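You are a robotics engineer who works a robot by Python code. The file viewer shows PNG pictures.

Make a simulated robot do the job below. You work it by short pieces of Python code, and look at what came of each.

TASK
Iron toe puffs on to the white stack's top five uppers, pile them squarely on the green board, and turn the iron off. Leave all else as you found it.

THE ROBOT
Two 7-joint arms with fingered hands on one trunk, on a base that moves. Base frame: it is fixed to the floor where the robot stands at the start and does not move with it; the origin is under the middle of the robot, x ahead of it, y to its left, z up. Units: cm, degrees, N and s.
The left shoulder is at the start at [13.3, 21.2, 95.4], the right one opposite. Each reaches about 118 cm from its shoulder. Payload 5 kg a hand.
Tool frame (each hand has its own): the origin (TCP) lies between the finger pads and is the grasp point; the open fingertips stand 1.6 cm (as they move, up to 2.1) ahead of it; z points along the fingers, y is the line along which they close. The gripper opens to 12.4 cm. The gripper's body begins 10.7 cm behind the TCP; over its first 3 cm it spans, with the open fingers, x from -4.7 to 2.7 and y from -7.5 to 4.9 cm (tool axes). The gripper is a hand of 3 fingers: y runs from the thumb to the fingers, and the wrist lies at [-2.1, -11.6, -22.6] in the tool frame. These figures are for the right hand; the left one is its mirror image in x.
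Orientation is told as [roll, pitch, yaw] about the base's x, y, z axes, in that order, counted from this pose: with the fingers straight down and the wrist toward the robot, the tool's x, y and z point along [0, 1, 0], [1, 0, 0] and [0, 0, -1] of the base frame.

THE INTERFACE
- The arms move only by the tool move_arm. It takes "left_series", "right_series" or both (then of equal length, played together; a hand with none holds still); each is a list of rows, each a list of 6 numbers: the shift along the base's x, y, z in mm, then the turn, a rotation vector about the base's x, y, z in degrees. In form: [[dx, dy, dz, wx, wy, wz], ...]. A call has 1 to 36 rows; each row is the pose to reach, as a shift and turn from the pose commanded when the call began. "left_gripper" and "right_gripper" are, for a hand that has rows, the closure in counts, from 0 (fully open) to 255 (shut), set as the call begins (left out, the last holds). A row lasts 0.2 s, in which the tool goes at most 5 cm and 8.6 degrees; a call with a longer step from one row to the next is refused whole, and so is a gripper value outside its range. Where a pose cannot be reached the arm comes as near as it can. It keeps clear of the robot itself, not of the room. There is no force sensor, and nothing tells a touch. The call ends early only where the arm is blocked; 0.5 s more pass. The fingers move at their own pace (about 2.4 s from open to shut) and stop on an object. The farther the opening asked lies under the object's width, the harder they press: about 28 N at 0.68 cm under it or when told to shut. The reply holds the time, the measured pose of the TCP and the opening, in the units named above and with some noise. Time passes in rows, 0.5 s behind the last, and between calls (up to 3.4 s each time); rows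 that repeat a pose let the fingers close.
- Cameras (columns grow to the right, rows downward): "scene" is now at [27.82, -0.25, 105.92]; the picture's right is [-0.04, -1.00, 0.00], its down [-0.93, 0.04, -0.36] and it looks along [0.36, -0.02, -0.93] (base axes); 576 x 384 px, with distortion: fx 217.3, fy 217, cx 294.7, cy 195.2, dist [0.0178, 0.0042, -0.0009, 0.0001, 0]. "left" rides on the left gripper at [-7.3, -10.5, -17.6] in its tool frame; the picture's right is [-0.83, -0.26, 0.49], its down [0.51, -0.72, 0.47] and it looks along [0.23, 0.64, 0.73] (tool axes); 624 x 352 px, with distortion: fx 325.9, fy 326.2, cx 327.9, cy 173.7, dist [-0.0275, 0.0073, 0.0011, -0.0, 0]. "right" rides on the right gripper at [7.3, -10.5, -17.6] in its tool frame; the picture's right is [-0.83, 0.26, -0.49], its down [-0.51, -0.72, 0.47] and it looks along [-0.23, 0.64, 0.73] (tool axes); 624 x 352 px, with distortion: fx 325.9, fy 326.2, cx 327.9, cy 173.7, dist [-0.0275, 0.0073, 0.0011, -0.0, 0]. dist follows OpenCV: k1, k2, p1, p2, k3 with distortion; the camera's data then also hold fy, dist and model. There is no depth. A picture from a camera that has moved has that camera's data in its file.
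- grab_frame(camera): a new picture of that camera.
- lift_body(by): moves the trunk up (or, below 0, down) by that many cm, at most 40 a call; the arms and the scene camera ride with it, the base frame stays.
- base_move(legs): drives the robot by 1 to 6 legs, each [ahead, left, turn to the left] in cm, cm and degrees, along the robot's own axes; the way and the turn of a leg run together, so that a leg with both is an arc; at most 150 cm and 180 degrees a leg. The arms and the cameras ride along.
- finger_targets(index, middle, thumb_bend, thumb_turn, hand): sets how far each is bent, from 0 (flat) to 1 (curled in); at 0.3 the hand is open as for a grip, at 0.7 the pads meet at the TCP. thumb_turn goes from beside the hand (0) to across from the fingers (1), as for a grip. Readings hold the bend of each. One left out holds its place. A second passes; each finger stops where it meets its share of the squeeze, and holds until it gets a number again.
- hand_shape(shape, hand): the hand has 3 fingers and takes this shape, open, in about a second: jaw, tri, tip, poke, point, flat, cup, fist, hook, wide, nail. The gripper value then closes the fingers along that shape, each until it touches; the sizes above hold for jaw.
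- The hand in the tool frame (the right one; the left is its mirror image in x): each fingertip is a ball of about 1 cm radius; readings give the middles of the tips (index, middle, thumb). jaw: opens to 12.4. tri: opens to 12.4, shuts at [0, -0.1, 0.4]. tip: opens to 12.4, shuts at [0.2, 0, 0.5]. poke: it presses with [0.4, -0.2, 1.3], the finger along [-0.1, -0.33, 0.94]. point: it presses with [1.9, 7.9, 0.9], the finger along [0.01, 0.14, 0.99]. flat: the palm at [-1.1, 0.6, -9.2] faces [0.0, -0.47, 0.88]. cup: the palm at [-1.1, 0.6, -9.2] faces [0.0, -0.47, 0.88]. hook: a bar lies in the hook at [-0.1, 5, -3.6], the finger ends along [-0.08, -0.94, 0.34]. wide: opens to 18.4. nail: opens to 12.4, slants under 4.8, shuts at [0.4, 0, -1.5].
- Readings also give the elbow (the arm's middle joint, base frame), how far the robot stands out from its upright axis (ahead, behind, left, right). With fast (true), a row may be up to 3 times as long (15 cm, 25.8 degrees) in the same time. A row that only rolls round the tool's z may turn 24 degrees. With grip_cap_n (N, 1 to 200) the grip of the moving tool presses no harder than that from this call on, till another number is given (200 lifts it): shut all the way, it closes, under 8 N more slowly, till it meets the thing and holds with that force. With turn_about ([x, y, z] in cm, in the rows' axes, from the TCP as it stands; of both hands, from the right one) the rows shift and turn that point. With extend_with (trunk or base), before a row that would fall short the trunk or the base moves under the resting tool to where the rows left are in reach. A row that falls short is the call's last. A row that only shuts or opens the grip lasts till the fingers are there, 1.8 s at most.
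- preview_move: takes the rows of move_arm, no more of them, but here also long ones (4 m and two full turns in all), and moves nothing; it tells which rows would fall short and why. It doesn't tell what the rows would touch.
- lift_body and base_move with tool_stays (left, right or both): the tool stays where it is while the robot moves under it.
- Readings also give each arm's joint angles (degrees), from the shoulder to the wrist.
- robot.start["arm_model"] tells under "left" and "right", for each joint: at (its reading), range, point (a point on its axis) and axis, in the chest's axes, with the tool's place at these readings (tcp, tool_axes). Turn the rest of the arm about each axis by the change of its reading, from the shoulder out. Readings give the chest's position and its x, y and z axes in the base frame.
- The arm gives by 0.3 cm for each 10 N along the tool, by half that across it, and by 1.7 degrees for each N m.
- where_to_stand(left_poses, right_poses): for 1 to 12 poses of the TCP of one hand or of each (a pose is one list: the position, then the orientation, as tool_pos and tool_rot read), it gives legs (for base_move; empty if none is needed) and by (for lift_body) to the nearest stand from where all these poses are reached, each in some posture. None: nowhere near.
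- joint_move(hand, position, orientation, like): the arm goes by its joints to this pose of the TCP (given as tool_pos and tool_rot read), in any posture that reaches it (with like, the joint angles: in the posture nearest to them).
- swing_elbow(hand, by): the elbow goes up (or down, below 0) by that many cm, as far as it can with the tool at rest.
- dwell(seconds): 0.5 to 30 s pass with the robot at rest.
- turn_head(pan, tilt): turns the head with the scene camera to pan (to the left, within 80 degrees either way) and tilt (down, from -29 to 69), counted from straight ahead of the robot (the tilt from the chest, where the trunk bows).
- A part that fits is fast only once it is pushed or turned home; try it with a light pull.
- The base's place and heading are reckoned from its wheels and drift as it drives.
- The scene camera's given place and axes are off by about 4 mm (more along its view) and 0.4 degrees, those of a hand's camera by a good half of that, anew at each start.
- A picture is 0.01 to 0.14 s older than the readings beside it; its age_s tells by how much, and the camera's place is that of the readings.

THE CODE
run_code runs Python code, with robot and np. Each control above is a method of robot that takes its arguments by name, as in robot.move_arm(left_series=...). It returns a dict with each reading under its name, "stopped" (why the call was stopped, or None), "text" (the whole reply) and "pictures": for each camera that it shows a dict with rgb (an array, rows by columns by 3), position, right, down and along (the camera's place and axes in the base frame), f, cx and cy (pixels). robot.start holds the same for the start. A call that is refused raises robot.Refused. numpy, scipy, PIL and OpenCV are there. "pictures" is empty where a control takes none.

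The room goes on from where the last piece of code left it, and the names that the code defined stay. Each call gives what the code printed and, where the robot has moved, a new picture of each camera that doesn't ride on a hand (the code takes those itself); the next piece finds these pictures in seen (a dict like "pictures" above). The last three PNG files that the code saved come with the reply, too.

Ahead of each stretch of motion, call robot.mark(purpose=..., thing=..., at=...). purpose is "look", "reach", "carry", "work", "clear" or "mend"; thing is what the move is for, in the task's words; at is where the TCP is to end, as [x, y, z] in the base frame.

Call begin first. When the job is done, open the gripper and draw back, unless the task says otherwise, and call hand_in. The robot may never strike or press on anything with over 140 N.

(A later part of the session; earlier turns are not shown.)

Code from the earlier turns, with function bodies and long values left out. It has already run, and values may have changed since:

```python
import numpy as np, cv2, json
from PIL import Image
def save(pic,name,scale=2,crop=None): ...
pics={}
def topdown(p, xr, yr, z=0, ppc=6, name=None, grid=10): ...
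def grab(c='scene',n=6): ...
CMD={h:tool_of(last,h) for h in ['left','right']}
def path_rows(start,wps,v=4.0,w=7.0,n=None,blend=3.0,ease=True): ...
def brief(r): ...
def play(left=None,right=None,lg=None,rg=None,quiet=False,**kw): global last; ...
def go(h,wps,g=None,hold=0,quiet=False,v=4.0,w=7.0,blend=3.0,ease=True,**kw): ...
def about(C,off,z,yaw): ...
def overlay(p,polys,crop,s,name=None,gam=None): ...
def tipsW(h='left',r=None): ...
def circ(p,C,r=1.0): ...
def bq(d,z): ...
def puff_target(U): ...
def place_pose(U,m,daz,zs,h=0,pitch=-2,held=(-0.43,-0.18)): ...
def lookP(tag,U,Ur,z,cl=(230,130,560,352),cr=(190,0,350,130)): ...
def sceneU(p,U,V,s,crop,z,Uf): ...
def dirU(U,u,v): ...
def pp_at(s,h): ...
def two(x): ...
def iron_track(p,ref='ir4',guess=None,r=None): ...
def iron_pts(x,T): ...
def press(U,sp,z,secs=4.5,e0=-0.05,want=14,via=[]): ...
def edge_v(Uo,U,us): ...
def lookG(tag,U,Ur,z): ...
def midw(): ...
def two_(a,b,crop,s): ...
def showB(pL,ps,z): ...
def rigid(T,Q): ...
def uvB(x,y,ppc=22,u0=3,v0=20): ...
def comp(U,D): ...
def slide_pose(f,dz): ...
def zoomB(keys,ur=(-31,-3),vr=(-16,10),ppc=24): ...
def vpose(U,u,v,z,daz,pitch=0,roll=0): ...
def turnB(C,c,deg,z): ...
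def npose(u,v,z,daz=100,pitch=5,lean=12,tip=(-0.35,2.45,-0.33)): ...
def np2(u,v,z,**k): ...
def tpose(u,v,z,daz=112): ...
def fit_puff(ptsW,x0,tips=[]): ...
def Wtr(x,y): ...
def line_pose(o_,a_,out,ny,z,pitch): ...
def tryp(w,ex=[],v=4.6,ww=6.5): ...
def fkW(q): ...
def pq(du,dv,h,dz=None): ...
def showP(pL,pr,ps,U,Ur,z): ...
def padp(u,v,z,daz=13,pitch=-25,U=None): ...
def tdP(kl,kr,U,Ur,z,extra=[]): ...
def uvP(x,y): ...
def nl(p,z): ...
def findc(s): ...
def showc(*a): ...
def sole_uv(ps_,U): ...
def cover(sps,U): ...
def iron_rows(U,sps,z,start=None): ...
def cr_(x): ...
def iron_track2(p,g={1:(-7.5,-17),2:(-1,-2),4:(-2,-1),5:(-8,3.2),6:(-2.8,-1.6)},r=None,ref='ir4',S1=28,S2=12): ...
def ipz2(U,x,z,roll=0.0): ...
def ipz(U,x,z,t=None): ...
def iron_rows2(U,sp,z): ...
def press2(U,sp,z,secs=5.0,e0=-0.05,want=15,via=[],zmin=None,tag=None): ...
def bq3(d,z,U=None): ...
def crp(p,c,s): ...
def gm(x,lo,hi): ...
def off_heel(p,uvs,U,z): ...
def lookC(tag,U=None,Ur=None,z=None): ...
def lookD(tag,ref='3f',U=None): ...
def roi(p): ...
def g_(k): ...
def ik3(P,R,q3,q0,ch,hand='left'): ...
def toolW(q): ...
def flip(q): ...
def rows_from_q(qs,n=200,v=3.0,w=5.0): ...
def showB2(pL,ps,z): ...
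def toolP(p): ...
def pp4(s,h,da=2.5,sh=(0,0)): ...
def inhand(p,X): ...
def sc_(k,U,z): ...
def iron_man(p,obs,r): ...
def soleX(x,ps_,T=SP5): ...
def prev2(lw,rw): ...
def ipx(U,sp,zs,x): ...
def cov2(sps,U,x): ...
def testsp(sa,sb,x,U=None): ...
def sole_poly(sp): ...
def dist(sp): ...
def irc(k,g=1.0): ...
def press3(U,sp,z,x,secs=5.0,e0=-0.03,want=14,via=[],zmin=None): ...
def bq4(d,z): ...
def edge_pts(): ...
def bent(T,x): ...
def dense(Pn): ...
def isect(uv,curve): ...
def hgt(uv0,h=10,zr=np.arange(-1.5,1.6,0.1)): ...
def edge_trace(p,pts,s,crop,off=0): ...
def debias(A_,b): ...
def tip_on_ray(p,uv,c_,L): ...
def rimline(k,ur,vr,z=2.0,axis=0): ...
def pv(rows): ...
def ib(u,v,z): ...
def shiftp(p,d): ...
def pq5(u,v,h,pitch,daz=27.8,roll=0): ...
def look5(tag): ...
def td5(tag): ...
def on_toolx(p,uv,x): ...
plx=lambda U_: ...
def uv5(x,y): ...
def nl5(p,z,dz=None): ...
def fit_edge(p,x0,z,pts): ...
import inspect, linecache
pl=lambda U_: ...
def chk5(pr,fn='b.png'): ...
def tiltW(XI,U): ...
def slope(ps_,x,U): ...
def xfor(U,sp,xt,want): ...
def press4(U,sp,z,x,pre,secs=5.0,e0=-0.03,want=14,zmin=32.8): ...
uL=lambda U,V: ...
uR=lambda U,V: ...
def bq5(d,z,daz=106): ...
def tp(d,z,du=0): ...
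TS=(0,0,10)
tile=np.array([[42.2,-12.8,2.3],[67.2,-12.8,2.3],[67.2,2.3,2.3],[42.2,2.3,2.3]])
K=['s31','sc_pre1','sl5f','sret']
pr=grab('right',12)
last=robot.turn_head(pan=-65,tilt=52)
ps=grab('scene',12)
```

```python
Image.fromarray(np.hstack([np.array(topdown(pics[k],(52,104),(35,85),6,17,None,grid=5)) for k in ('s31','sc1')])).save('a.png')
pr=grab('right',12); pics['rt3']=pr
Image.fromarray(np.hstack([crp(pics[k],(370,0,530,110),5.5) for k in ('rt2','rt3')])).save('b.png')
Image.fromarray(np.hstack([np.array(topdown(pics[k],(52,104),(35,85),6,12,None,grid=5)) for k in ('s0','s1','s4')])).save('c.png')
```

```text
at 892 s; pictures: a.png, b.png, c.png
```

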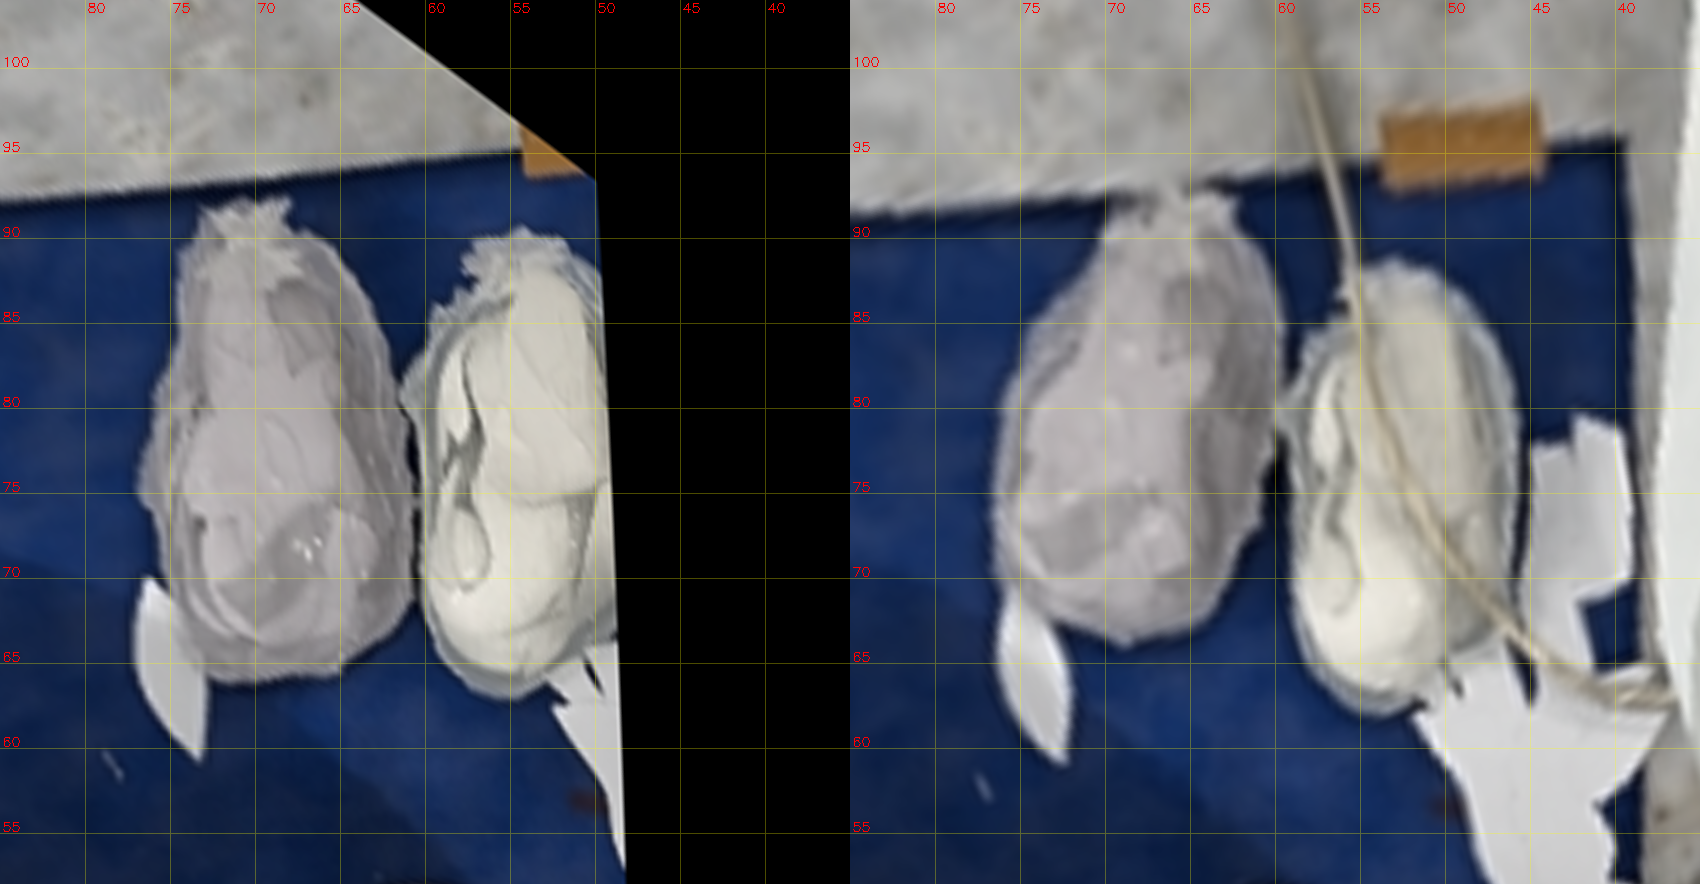

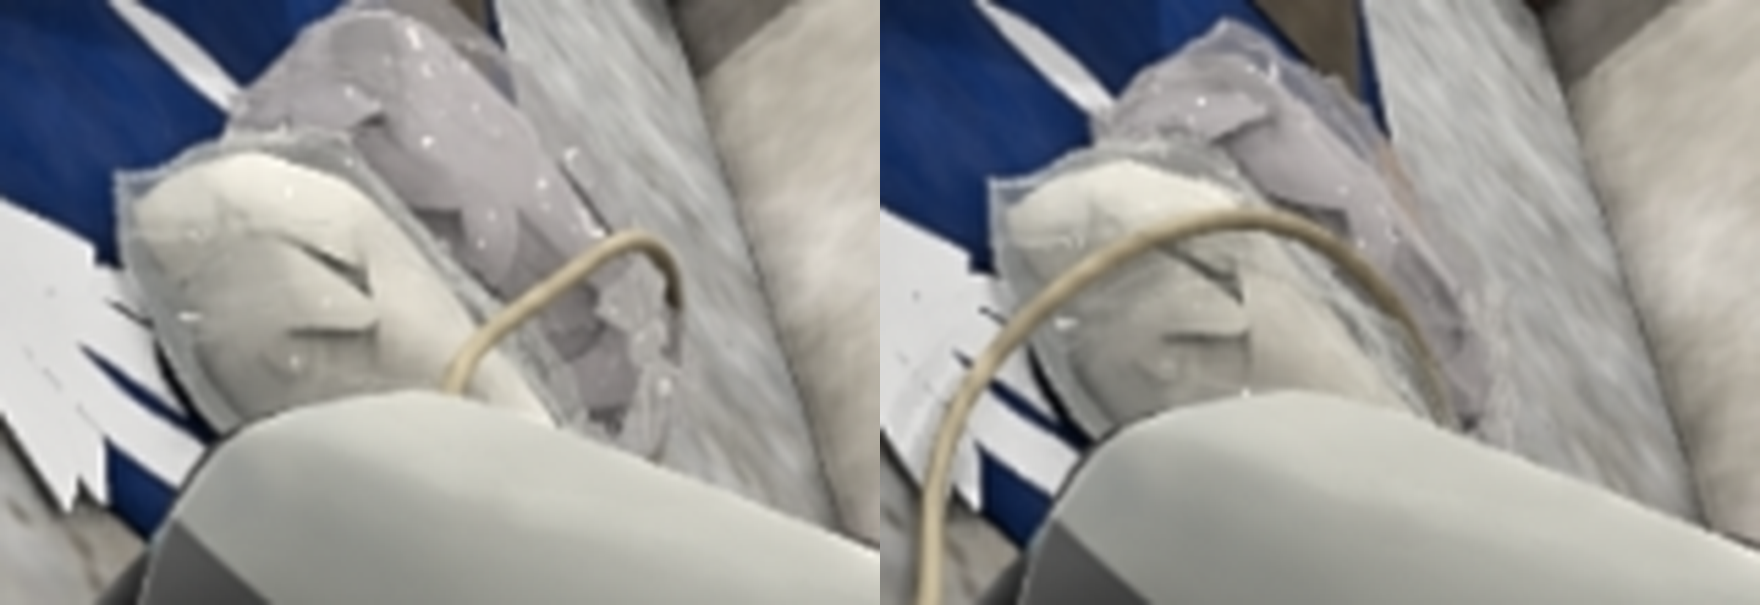

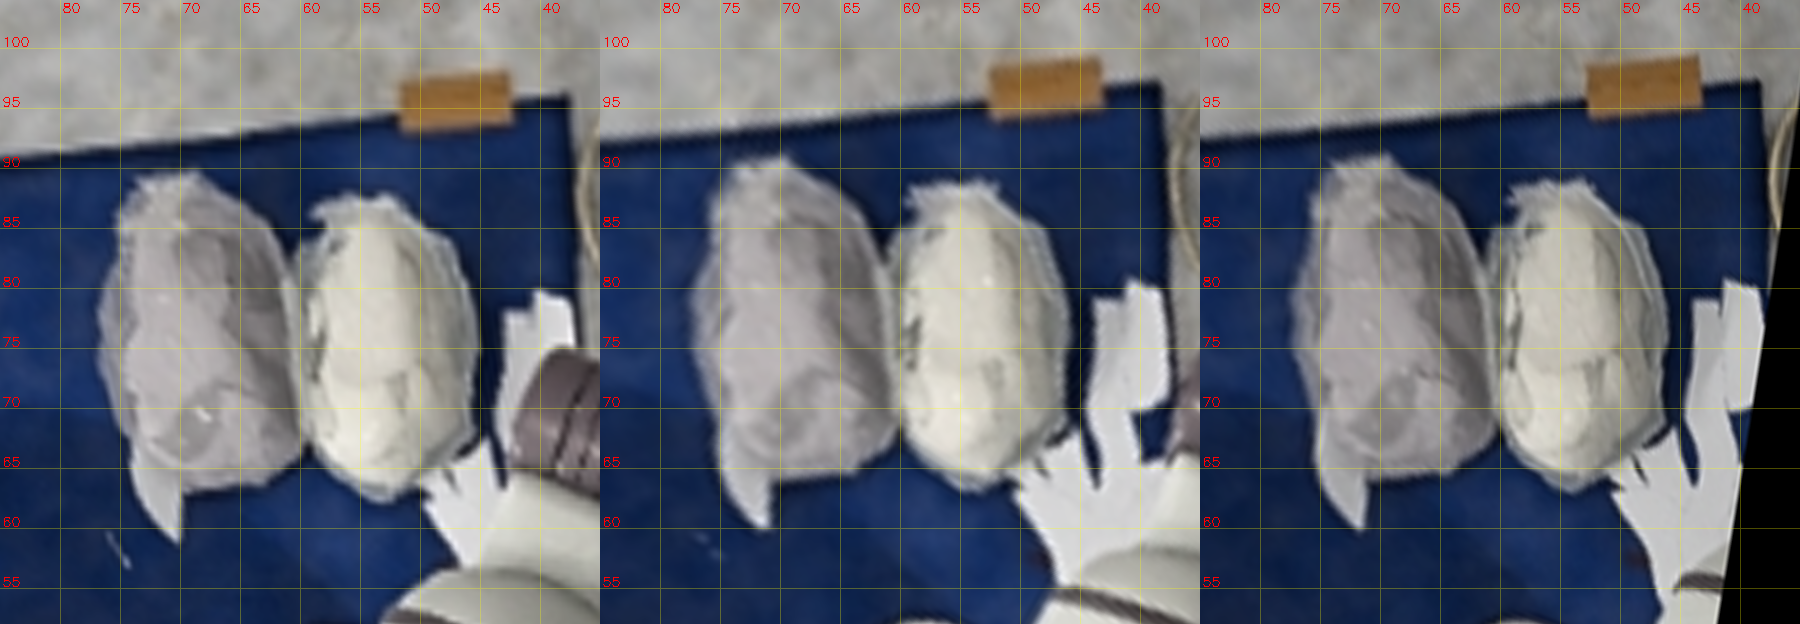

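```python
Image.fromarray(np.hstack([irc('rt1',1.4),irc('rt3',1.4)])).save('a.png')
print(last['right_fingertips'])
```

```text
[[0.75, 0.69, 0.16], [-1.62, 0.12, -0.12], [0.0, -1.04, 0.21]]
at 892 s; pictures: a.png
```

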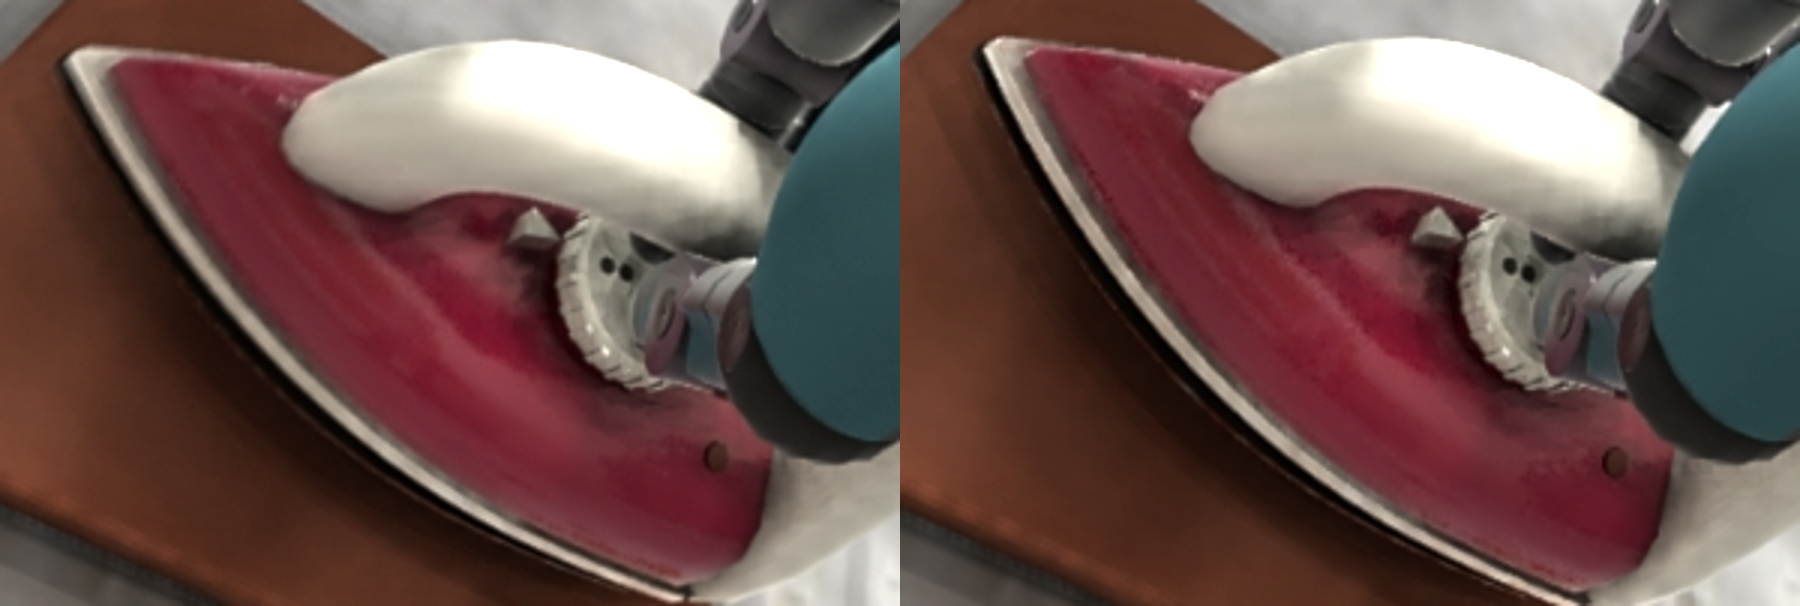

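```python
xr,XI=iron_man(pics['rt3'],{1:(128,58),5:(716,462),6:(538,207)},last)
TU=np.array([57.35,-4.8,79.7]); xs=xfor(TU,TS,xr,np.array([0.7,-0.7]))
robot.mark(purpose='carry',thing='iron (back to its tile)',at=[float(v) for v in np.round(ipx(TU,TS,2.0,xs)[0],1)])
z=2.05
play(right=path_rows(CMD['right'],[ipx(TU,TS,3.0,xs)],v=1.0)[:-1]+path_rows(ipx(TU,TS,3.2,xs),[ipx(TU,TS,z,xs)],v=0.45))
print(last['right_fingertips'])
pr=grab('right',4); pics['rt4']=pr
Image.fromarray(np.hstack([irc('rt3',1.4),irc('rt4',1.4)])).save('a.png')
overlay(pr,[(tile,(255,255,0))],(0,100,450,352),3,'b.png',gam=0.8)
```

```text
fit [-0.34  0.19 -2.49 -0.15  5.99 -0.26] [ 0.1  0.2 -0.4 -0.2  0.1  0.1]
left [-42.1, 83.44, 35.8] [0.2, 47.9, -86.2] w 7.26 q [132.3, 96.2, -119.6, 123.3, -119.1, 53.0, 45.2] cmd-err [-0.01  0.2  -0.2 ]
right [57.31, -5.01, 10.33] [-6.8, -0.6, 89.4] w 0.68 q [-24.9, -0.2, 43.0, 72.3, 132.5, -54.5, -137.7] cmd-err [0.01 0.06 0.49]
t 894.0 base [8.23, 22.49, 85.6] chest [9.42, 37.46, 85.09] stopped None
[[0.79, 0.68, 0.31], [-1.62, 0.12, -0.12], [-0.1, -0.99, 0.17]]
at 894 s; pictures: scene, a.png, b.png
```

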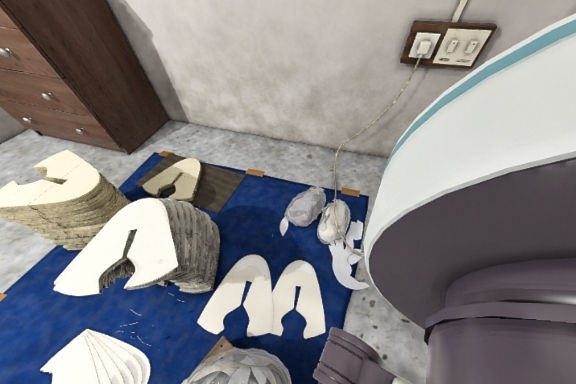

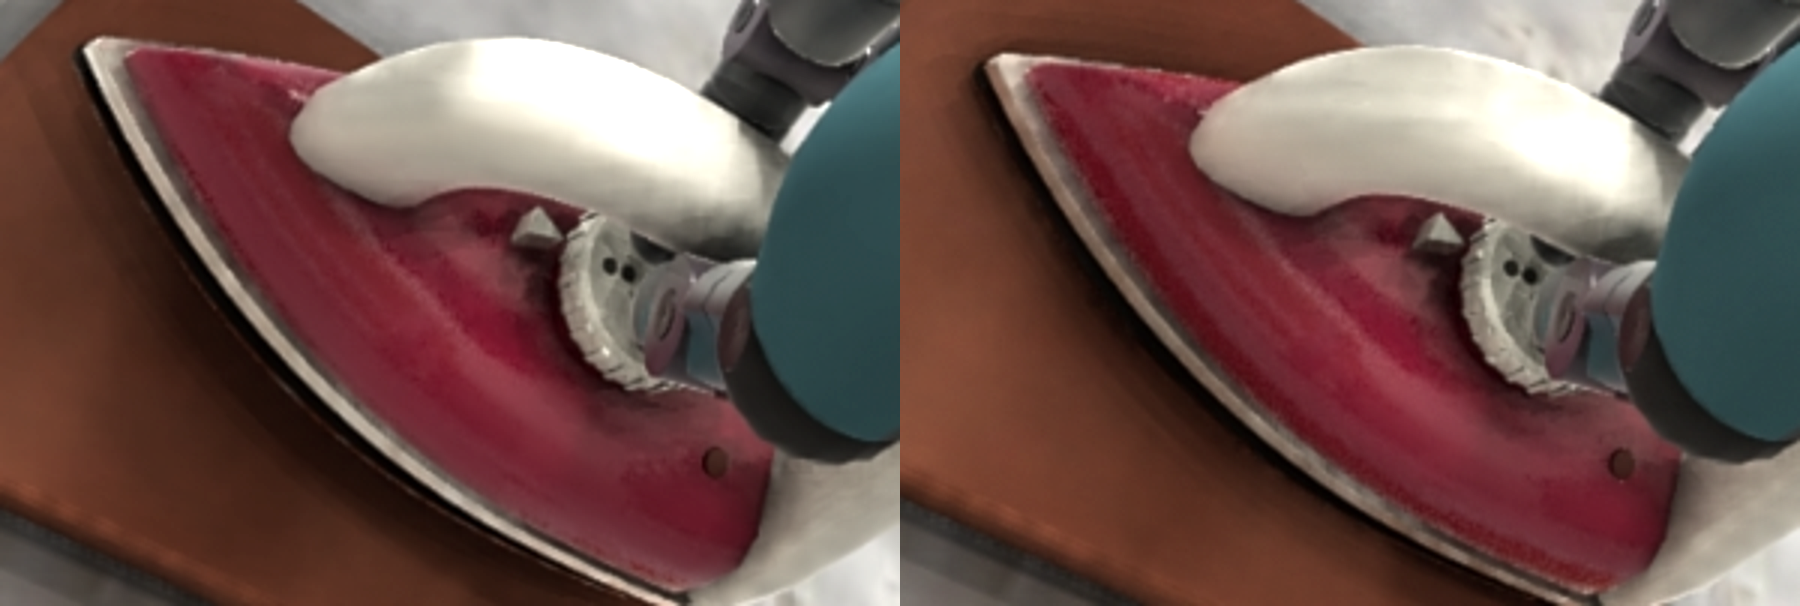

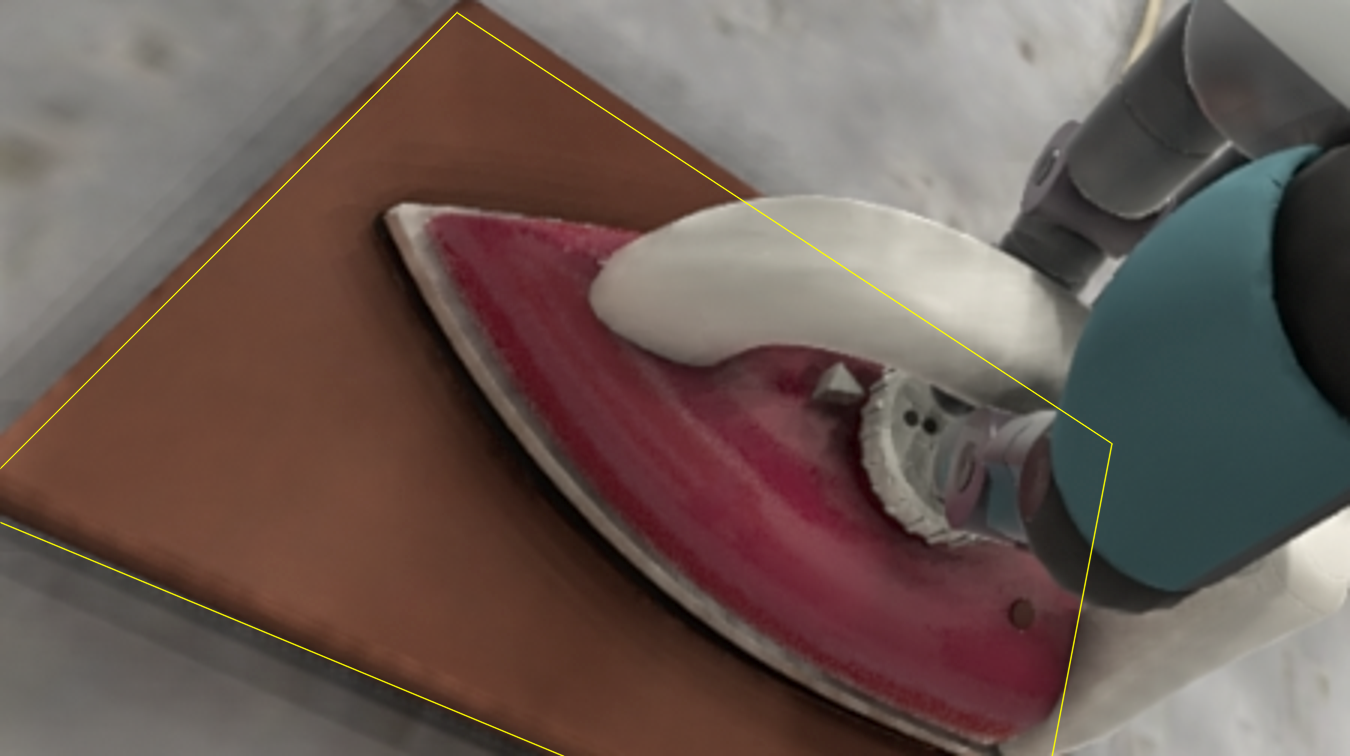

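```python
c=CMD['right']; up=(c[0]+[0,0,0.5],c[1])
DC=np.array([57.72,-4.82]); OFF=(-0.3,-0.05)
robot.mark(purpose='reach',thing="iron's dial",at=[57.6,-4.8,9.4])
play(right=[up]*6,rg=115,quiet=True); print(last['right_gripper_width'],last['right_fingertips'])
assert last['right_gripper_width']>5
go('right',[about(DC,OFF,10.3,74)],v=1,w=5)
print(last['right_fingertips'])
pr=grab('right',6); pics['rd1']=pr
overlay(pr,[(circ(pr,t),(255,0,0)) for t in tipsW('right')] if 'h' in inspect.signature(tipsW).parameters else [],(130,130,430,352),4.5,'a.png',gam=0.8)
topdown(pr,(50,68),(-14,4),9.2,50,'b.png',grid=1)
```

```text
6.16 [[0.78, 4.24, 0.46], [-1.64, 4.12, 0.52], [0.0, -4.32, 0.37]]
left [-42.06, 83.49, 36.1] [0.2, 48.0, -86.2] w 7.26 q [132.5, 96.5, -119.3, 123.6, -118.9, 53.5, 45.0] cmd-err [0.03 0.25 0.1 ]
right [57.25, -4.73, 10.33] [-0.2, 0.1, 74.1] w 6.67 q [-26.2, 0.0, 41.2, 74.0, 136.1, -48.9, -123.3] cmd-err [-0.2  -0.04  0.03]
t 897.3 base [8.23, 22.49, 85.6] chest [9.36, 37.65, 84.7] stopped None
[[0.85, 4.32, 0.51], [-1.43, 4.42, 0.53], [-0.01, -4.46, 0.31]]
at 897 s; pictures: scene, a.png, b.png
```

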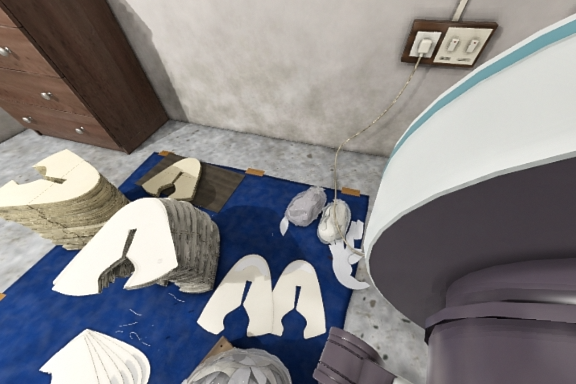

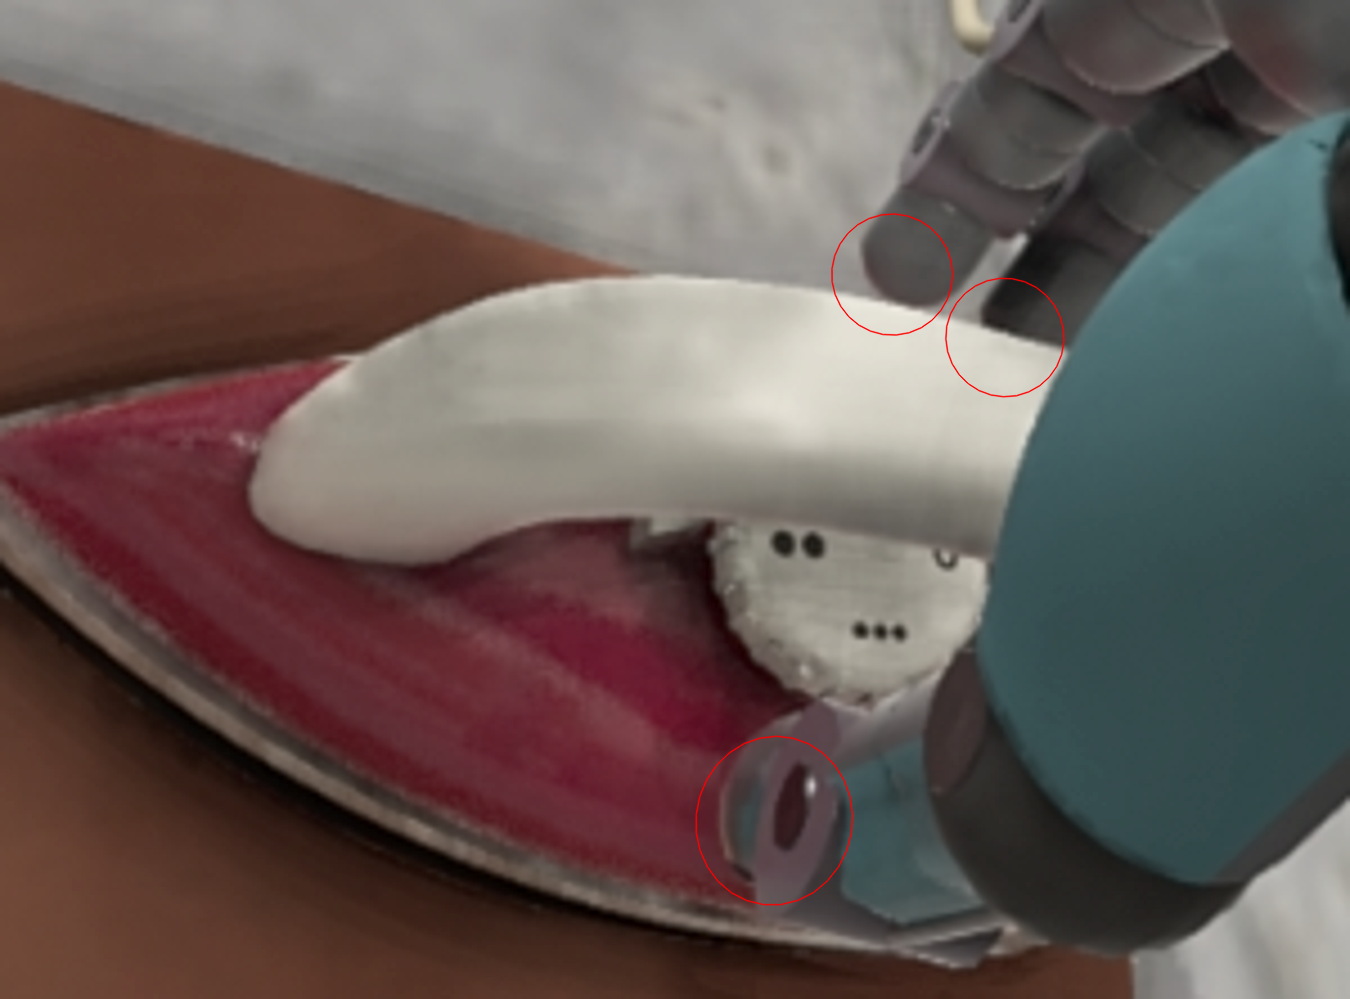

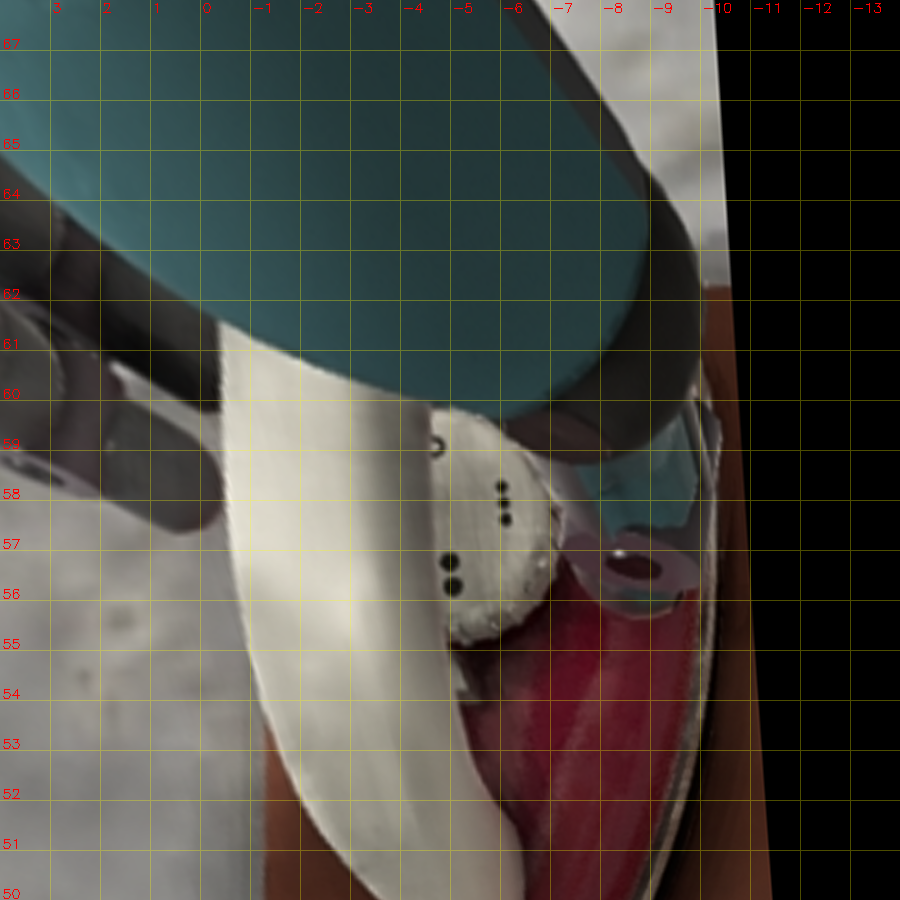

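```python
DC=np.array([57.8,-4.85]); EB=np.array([0.15,0.03])
def dp(yaw,z=9.4): return about(DC+EB,OFF,z,yaw)
go('right',[dp(66)],v=0.6,w=4,quiet=True)
robot.mark(purpose='work',thing="iron's dial (turn to 0)",at=[57.6,-4.8,9.4])
play(right=[dp(66)]*3,rg=200,grip_cap_n=12)
print(last['right_fingertips'],np.round(tipsW('right'),2))
pr=grab('right',4); pics['rd2']=pr
overlay(pr,[],(130,130,430,352),4.5,'a.png',gam=0.8)
topdown(pr,(50,68),(-14,4),9.2,50,'b.png',grid=1)
```

```text
left [-42.08, 83.49, 36.07] [0.2, 47.9, -86.1] w 7.26 q [132.5, 96.5, -119.3, 123.6, -118.9, 53.4, 45.0] cmd-err [0.01 0.25 0.07]
right [57.75, -4.58, 9.62] [0.0, -0.1, 66.0] w 3.41 q [-25.0, -1.5, 42.0, 74.0, 137.5, -45.3, -119.0] cmd-err [0.05 0.07 0.22]
t 900.4 base [8.23, 22.49, 85.6] chest [9.35, 37.66, 84.7] stopped None
[[0.92, 2.45, 0.48], [-1.59, 2.53, 0.44], [0.0, -3.02, 0.32]] [[57.91 -1.97  9.14]
 [60.23 -2.91  9.18]
 [56.52 -7.34  9.29]]
at 900 s; pictures: scene, a.png, b.png
```

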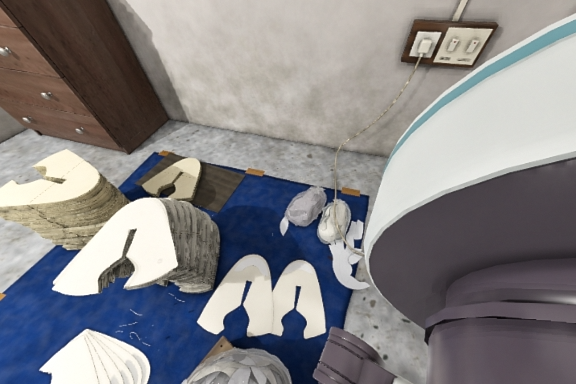

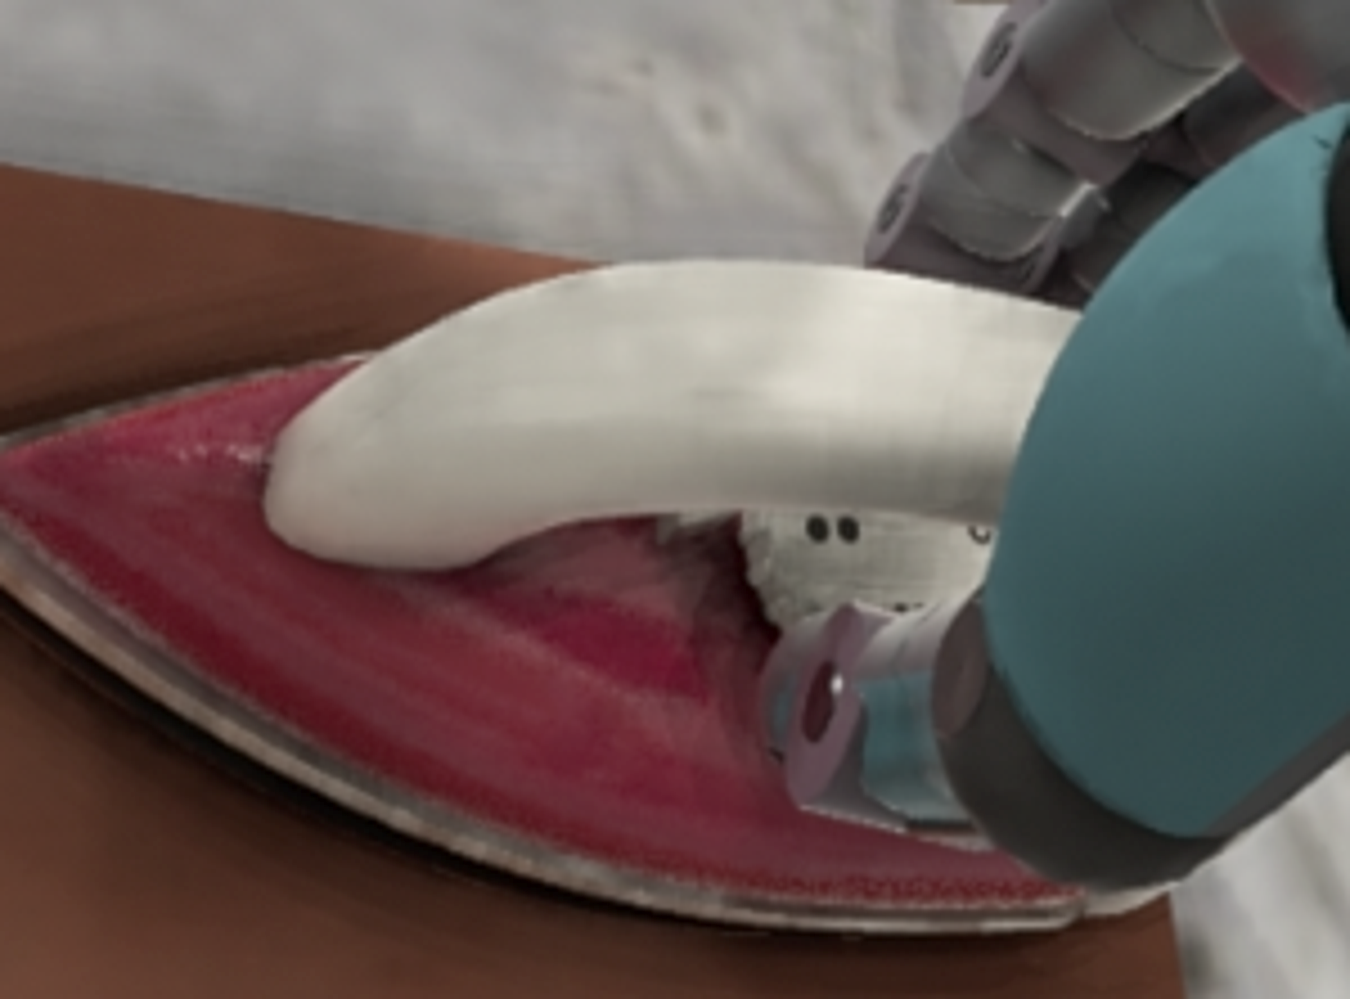

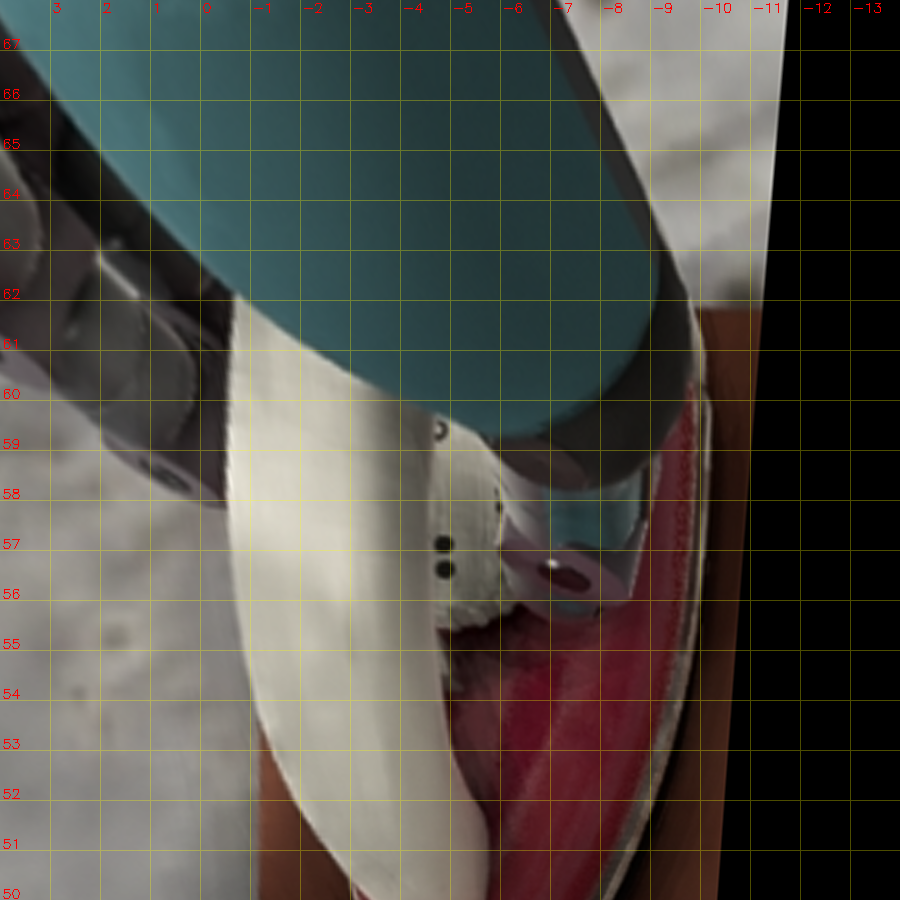

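```python
OFF=(-0.42,-0.12); c=CMD['right']; DCc=(c[0]+c[1]@np.array([*OFF,0]))[:2]; print(DCc)
def dp(yaw,z=9.2): return about(DCc,OFF,z,yaw)
def sweep(a,b,n):
    s=np.linspace(0,1,n+1)[1:]; s=0.5*s+0.5*(1-np.cos(np.pi*s))/2
    return [dp(a+(b-a)*k) for k in s]
play(right=sweep(66,125,9)); print(last['right_fingertips'],np.round(tipsW('right'),2))
pr=grab('right',2); pics['rd3']=pr
play(right=[dp(125)]*2+sweep(125,66,8),rg=125); print(last['right_fingertips'])
pr=grab('right',4); pics['rd4']=pr
Image.fromarray(np.hstack([crp(pics[k],(130,130,430,352),3) for k in ('rd3','rd4')])).save('a.png')
Image.fromarray(np.hstack([np.array(topdown(pics[k],(50,66),(-13,3),9.2,50,None,grid=1)) for k in ('rd3','rd4')])).save('b.png')
```

```text
[58.03 -4.93]
left [-42.08, 83.5, 36.05] [0.2, 47.9, -86.1] w 7.26 q [132.4, 96.3, -119.5, 123.4, -119.1, 53.2, 45.2] cmd-err [0.01 0.26 0.05]
right [57.57, -5.08, 9.48] [-0.2, -0.1, 124.8] w 3.57 q [-25.4, 12.7, 35.2, 67.8, 121.4, -66.6, -150.3] cmd-err [-0.05 -0.    0.28]
t 902.7 base [8.23, 22.49, 85.6] chest [9.49, 37.48, 84.96] stopped None
[[0.92, 2.45, 0.48], [-1.47, 2.52, 0.41], [0.29, -3.09, 0.24]] [[55.42 -3.59  9.  ]
 [57.34 -2.17  9.08]
 [59.1  -7.78  9.23]]
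left [-42.08, 83.49, 36.08] [0.2, 48.0, -86.2] w 7.26 q [132.4, 96.3, -119.5, 123.4, -119.1, 53.2, 45.1] cmd-err [0.01 0.25 0.08]
right [57.66, -4.74, 9.27] [0.2, -0.1, 66.0] w 6.35 q [-24.5, -1.3, 41.8, 73.2, 137.7, -45.4, -119.4] cmd-err [-0.04 -0.09  0.07]
t 906.1 base [8.22, 22.49, 85.6] chest [9.5, 37.47, 84.98] stopped None
[[0.86, 4.1, 0.45], [-1.44, 4.06, 0.53], [-0.07, -4.3, 0.28]]
at 906 s; pictures: scene, a.png, b.png
```

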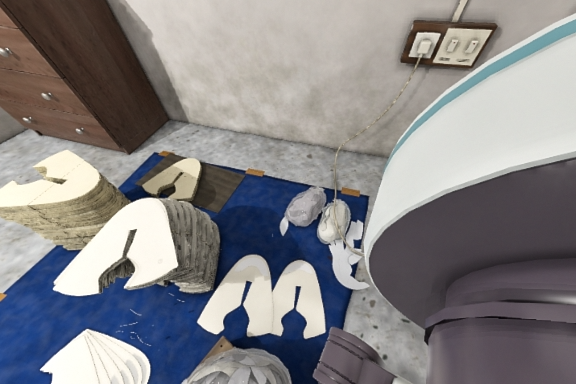

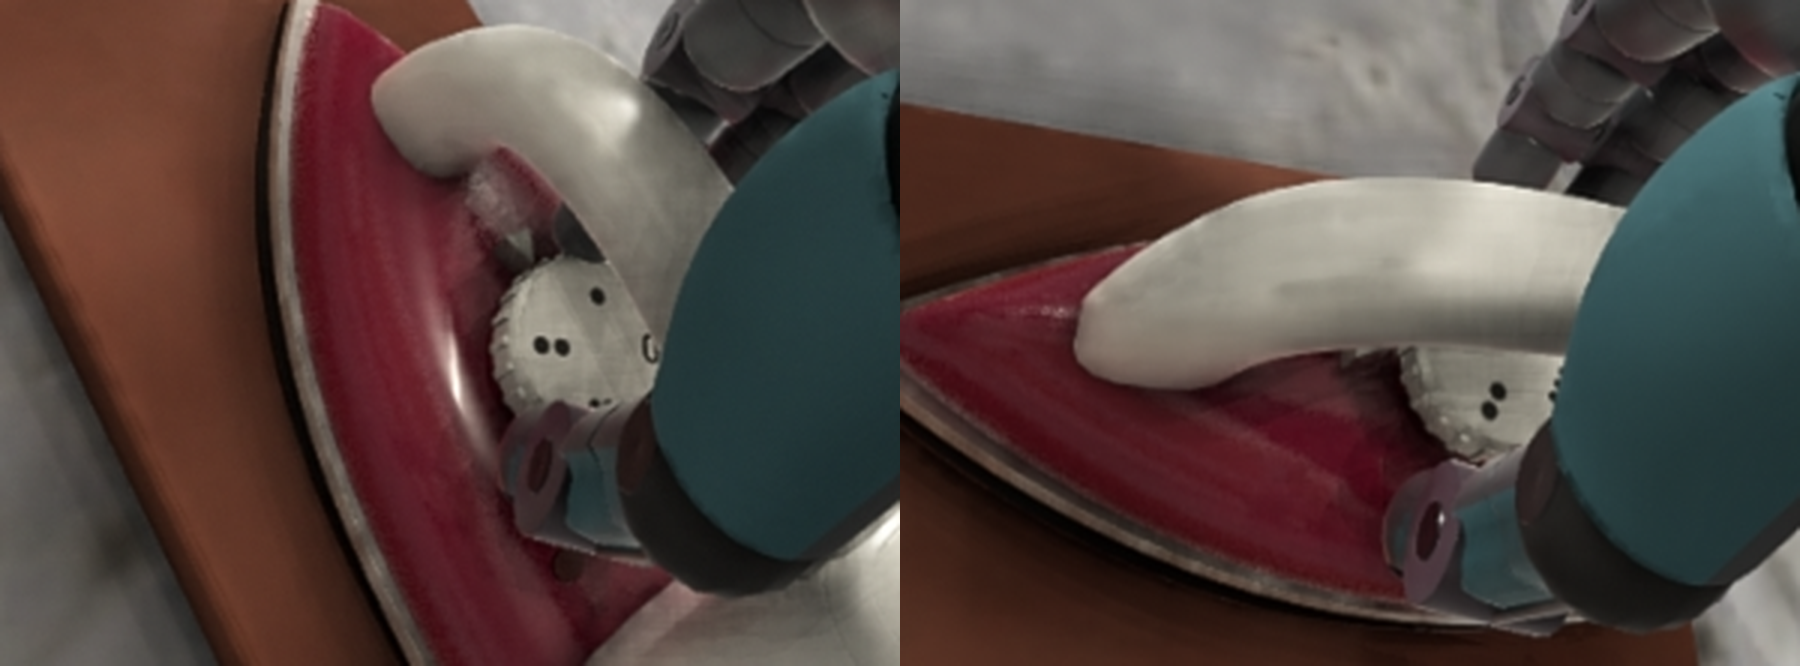

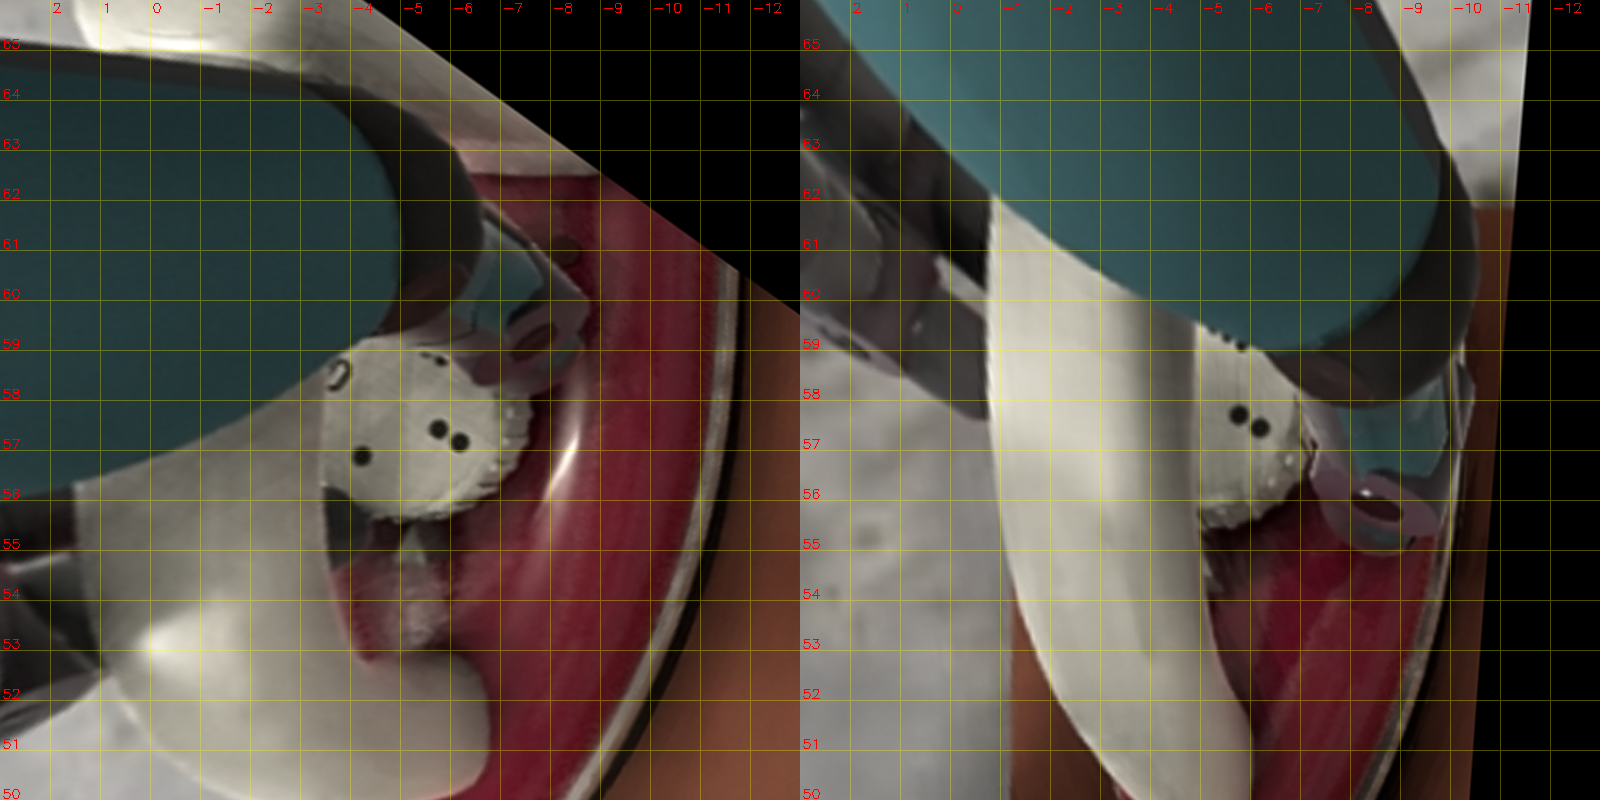

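```python
DCc=np.array([58.05,-4.98])
play(right=[dp(66)]*4+sweep(66,127,9),rg=200,quiet=True); print(last['right_fingertips'],last['right_gripper_width'])
pr=grab('right',2); pics['rd5']=pr
play(right=[dp(127)]*2+sweep(127,65,8),rg=125,quiet=True); print(last['right_fingertips'])
play(right=[dp(65)]*3,rg=200)
pr=grab('right',4); pics['rd6']=pr
Image.fromarray(np.hstack([crp(pics[k],(130,130,430,352),3) for k in ('rd5','rd6')])).save('a.png')
Image.fromarray(np.hstack([np.array(topdown(pics[k],(50,66),(-13,3),9.2,50,None,grid=1)) for k in ('rd5','rd6')])).save('b.png')
```

```text
[[0.86, 2.51, 0.39], [-1.49, 2.51, 0.39], [0.11, -3.02, 0.42]] 3.49
[[0.95, 4.12, 0.57], [-1.48, 4.12, 0.47], [-0.01, -4.28, 0.4]]
left [-42.08, 83.49, 36.07] [0.2, 48.0, -86.2] w 7.26 q [132.4, 96.3, -119.5, 123.4, -119.0, 53.2, 45.1] cmd-err [0.01 0.25 0.07]
right [57.7, -4.61, 9.27] [0.3, -0.1, 65.1] w 3.69 q [-24.5, -1.4, 41.8, 73.3, 138.0, -44.9, -118.8] cmd-err [-0.02  0.08  0.07]
t 916.5 base [8.23, 22.49, 85.6] chest [9.41, 37.49, 84.88] stopped None
at 916 s; pictures: scene, a.png, b.png
```

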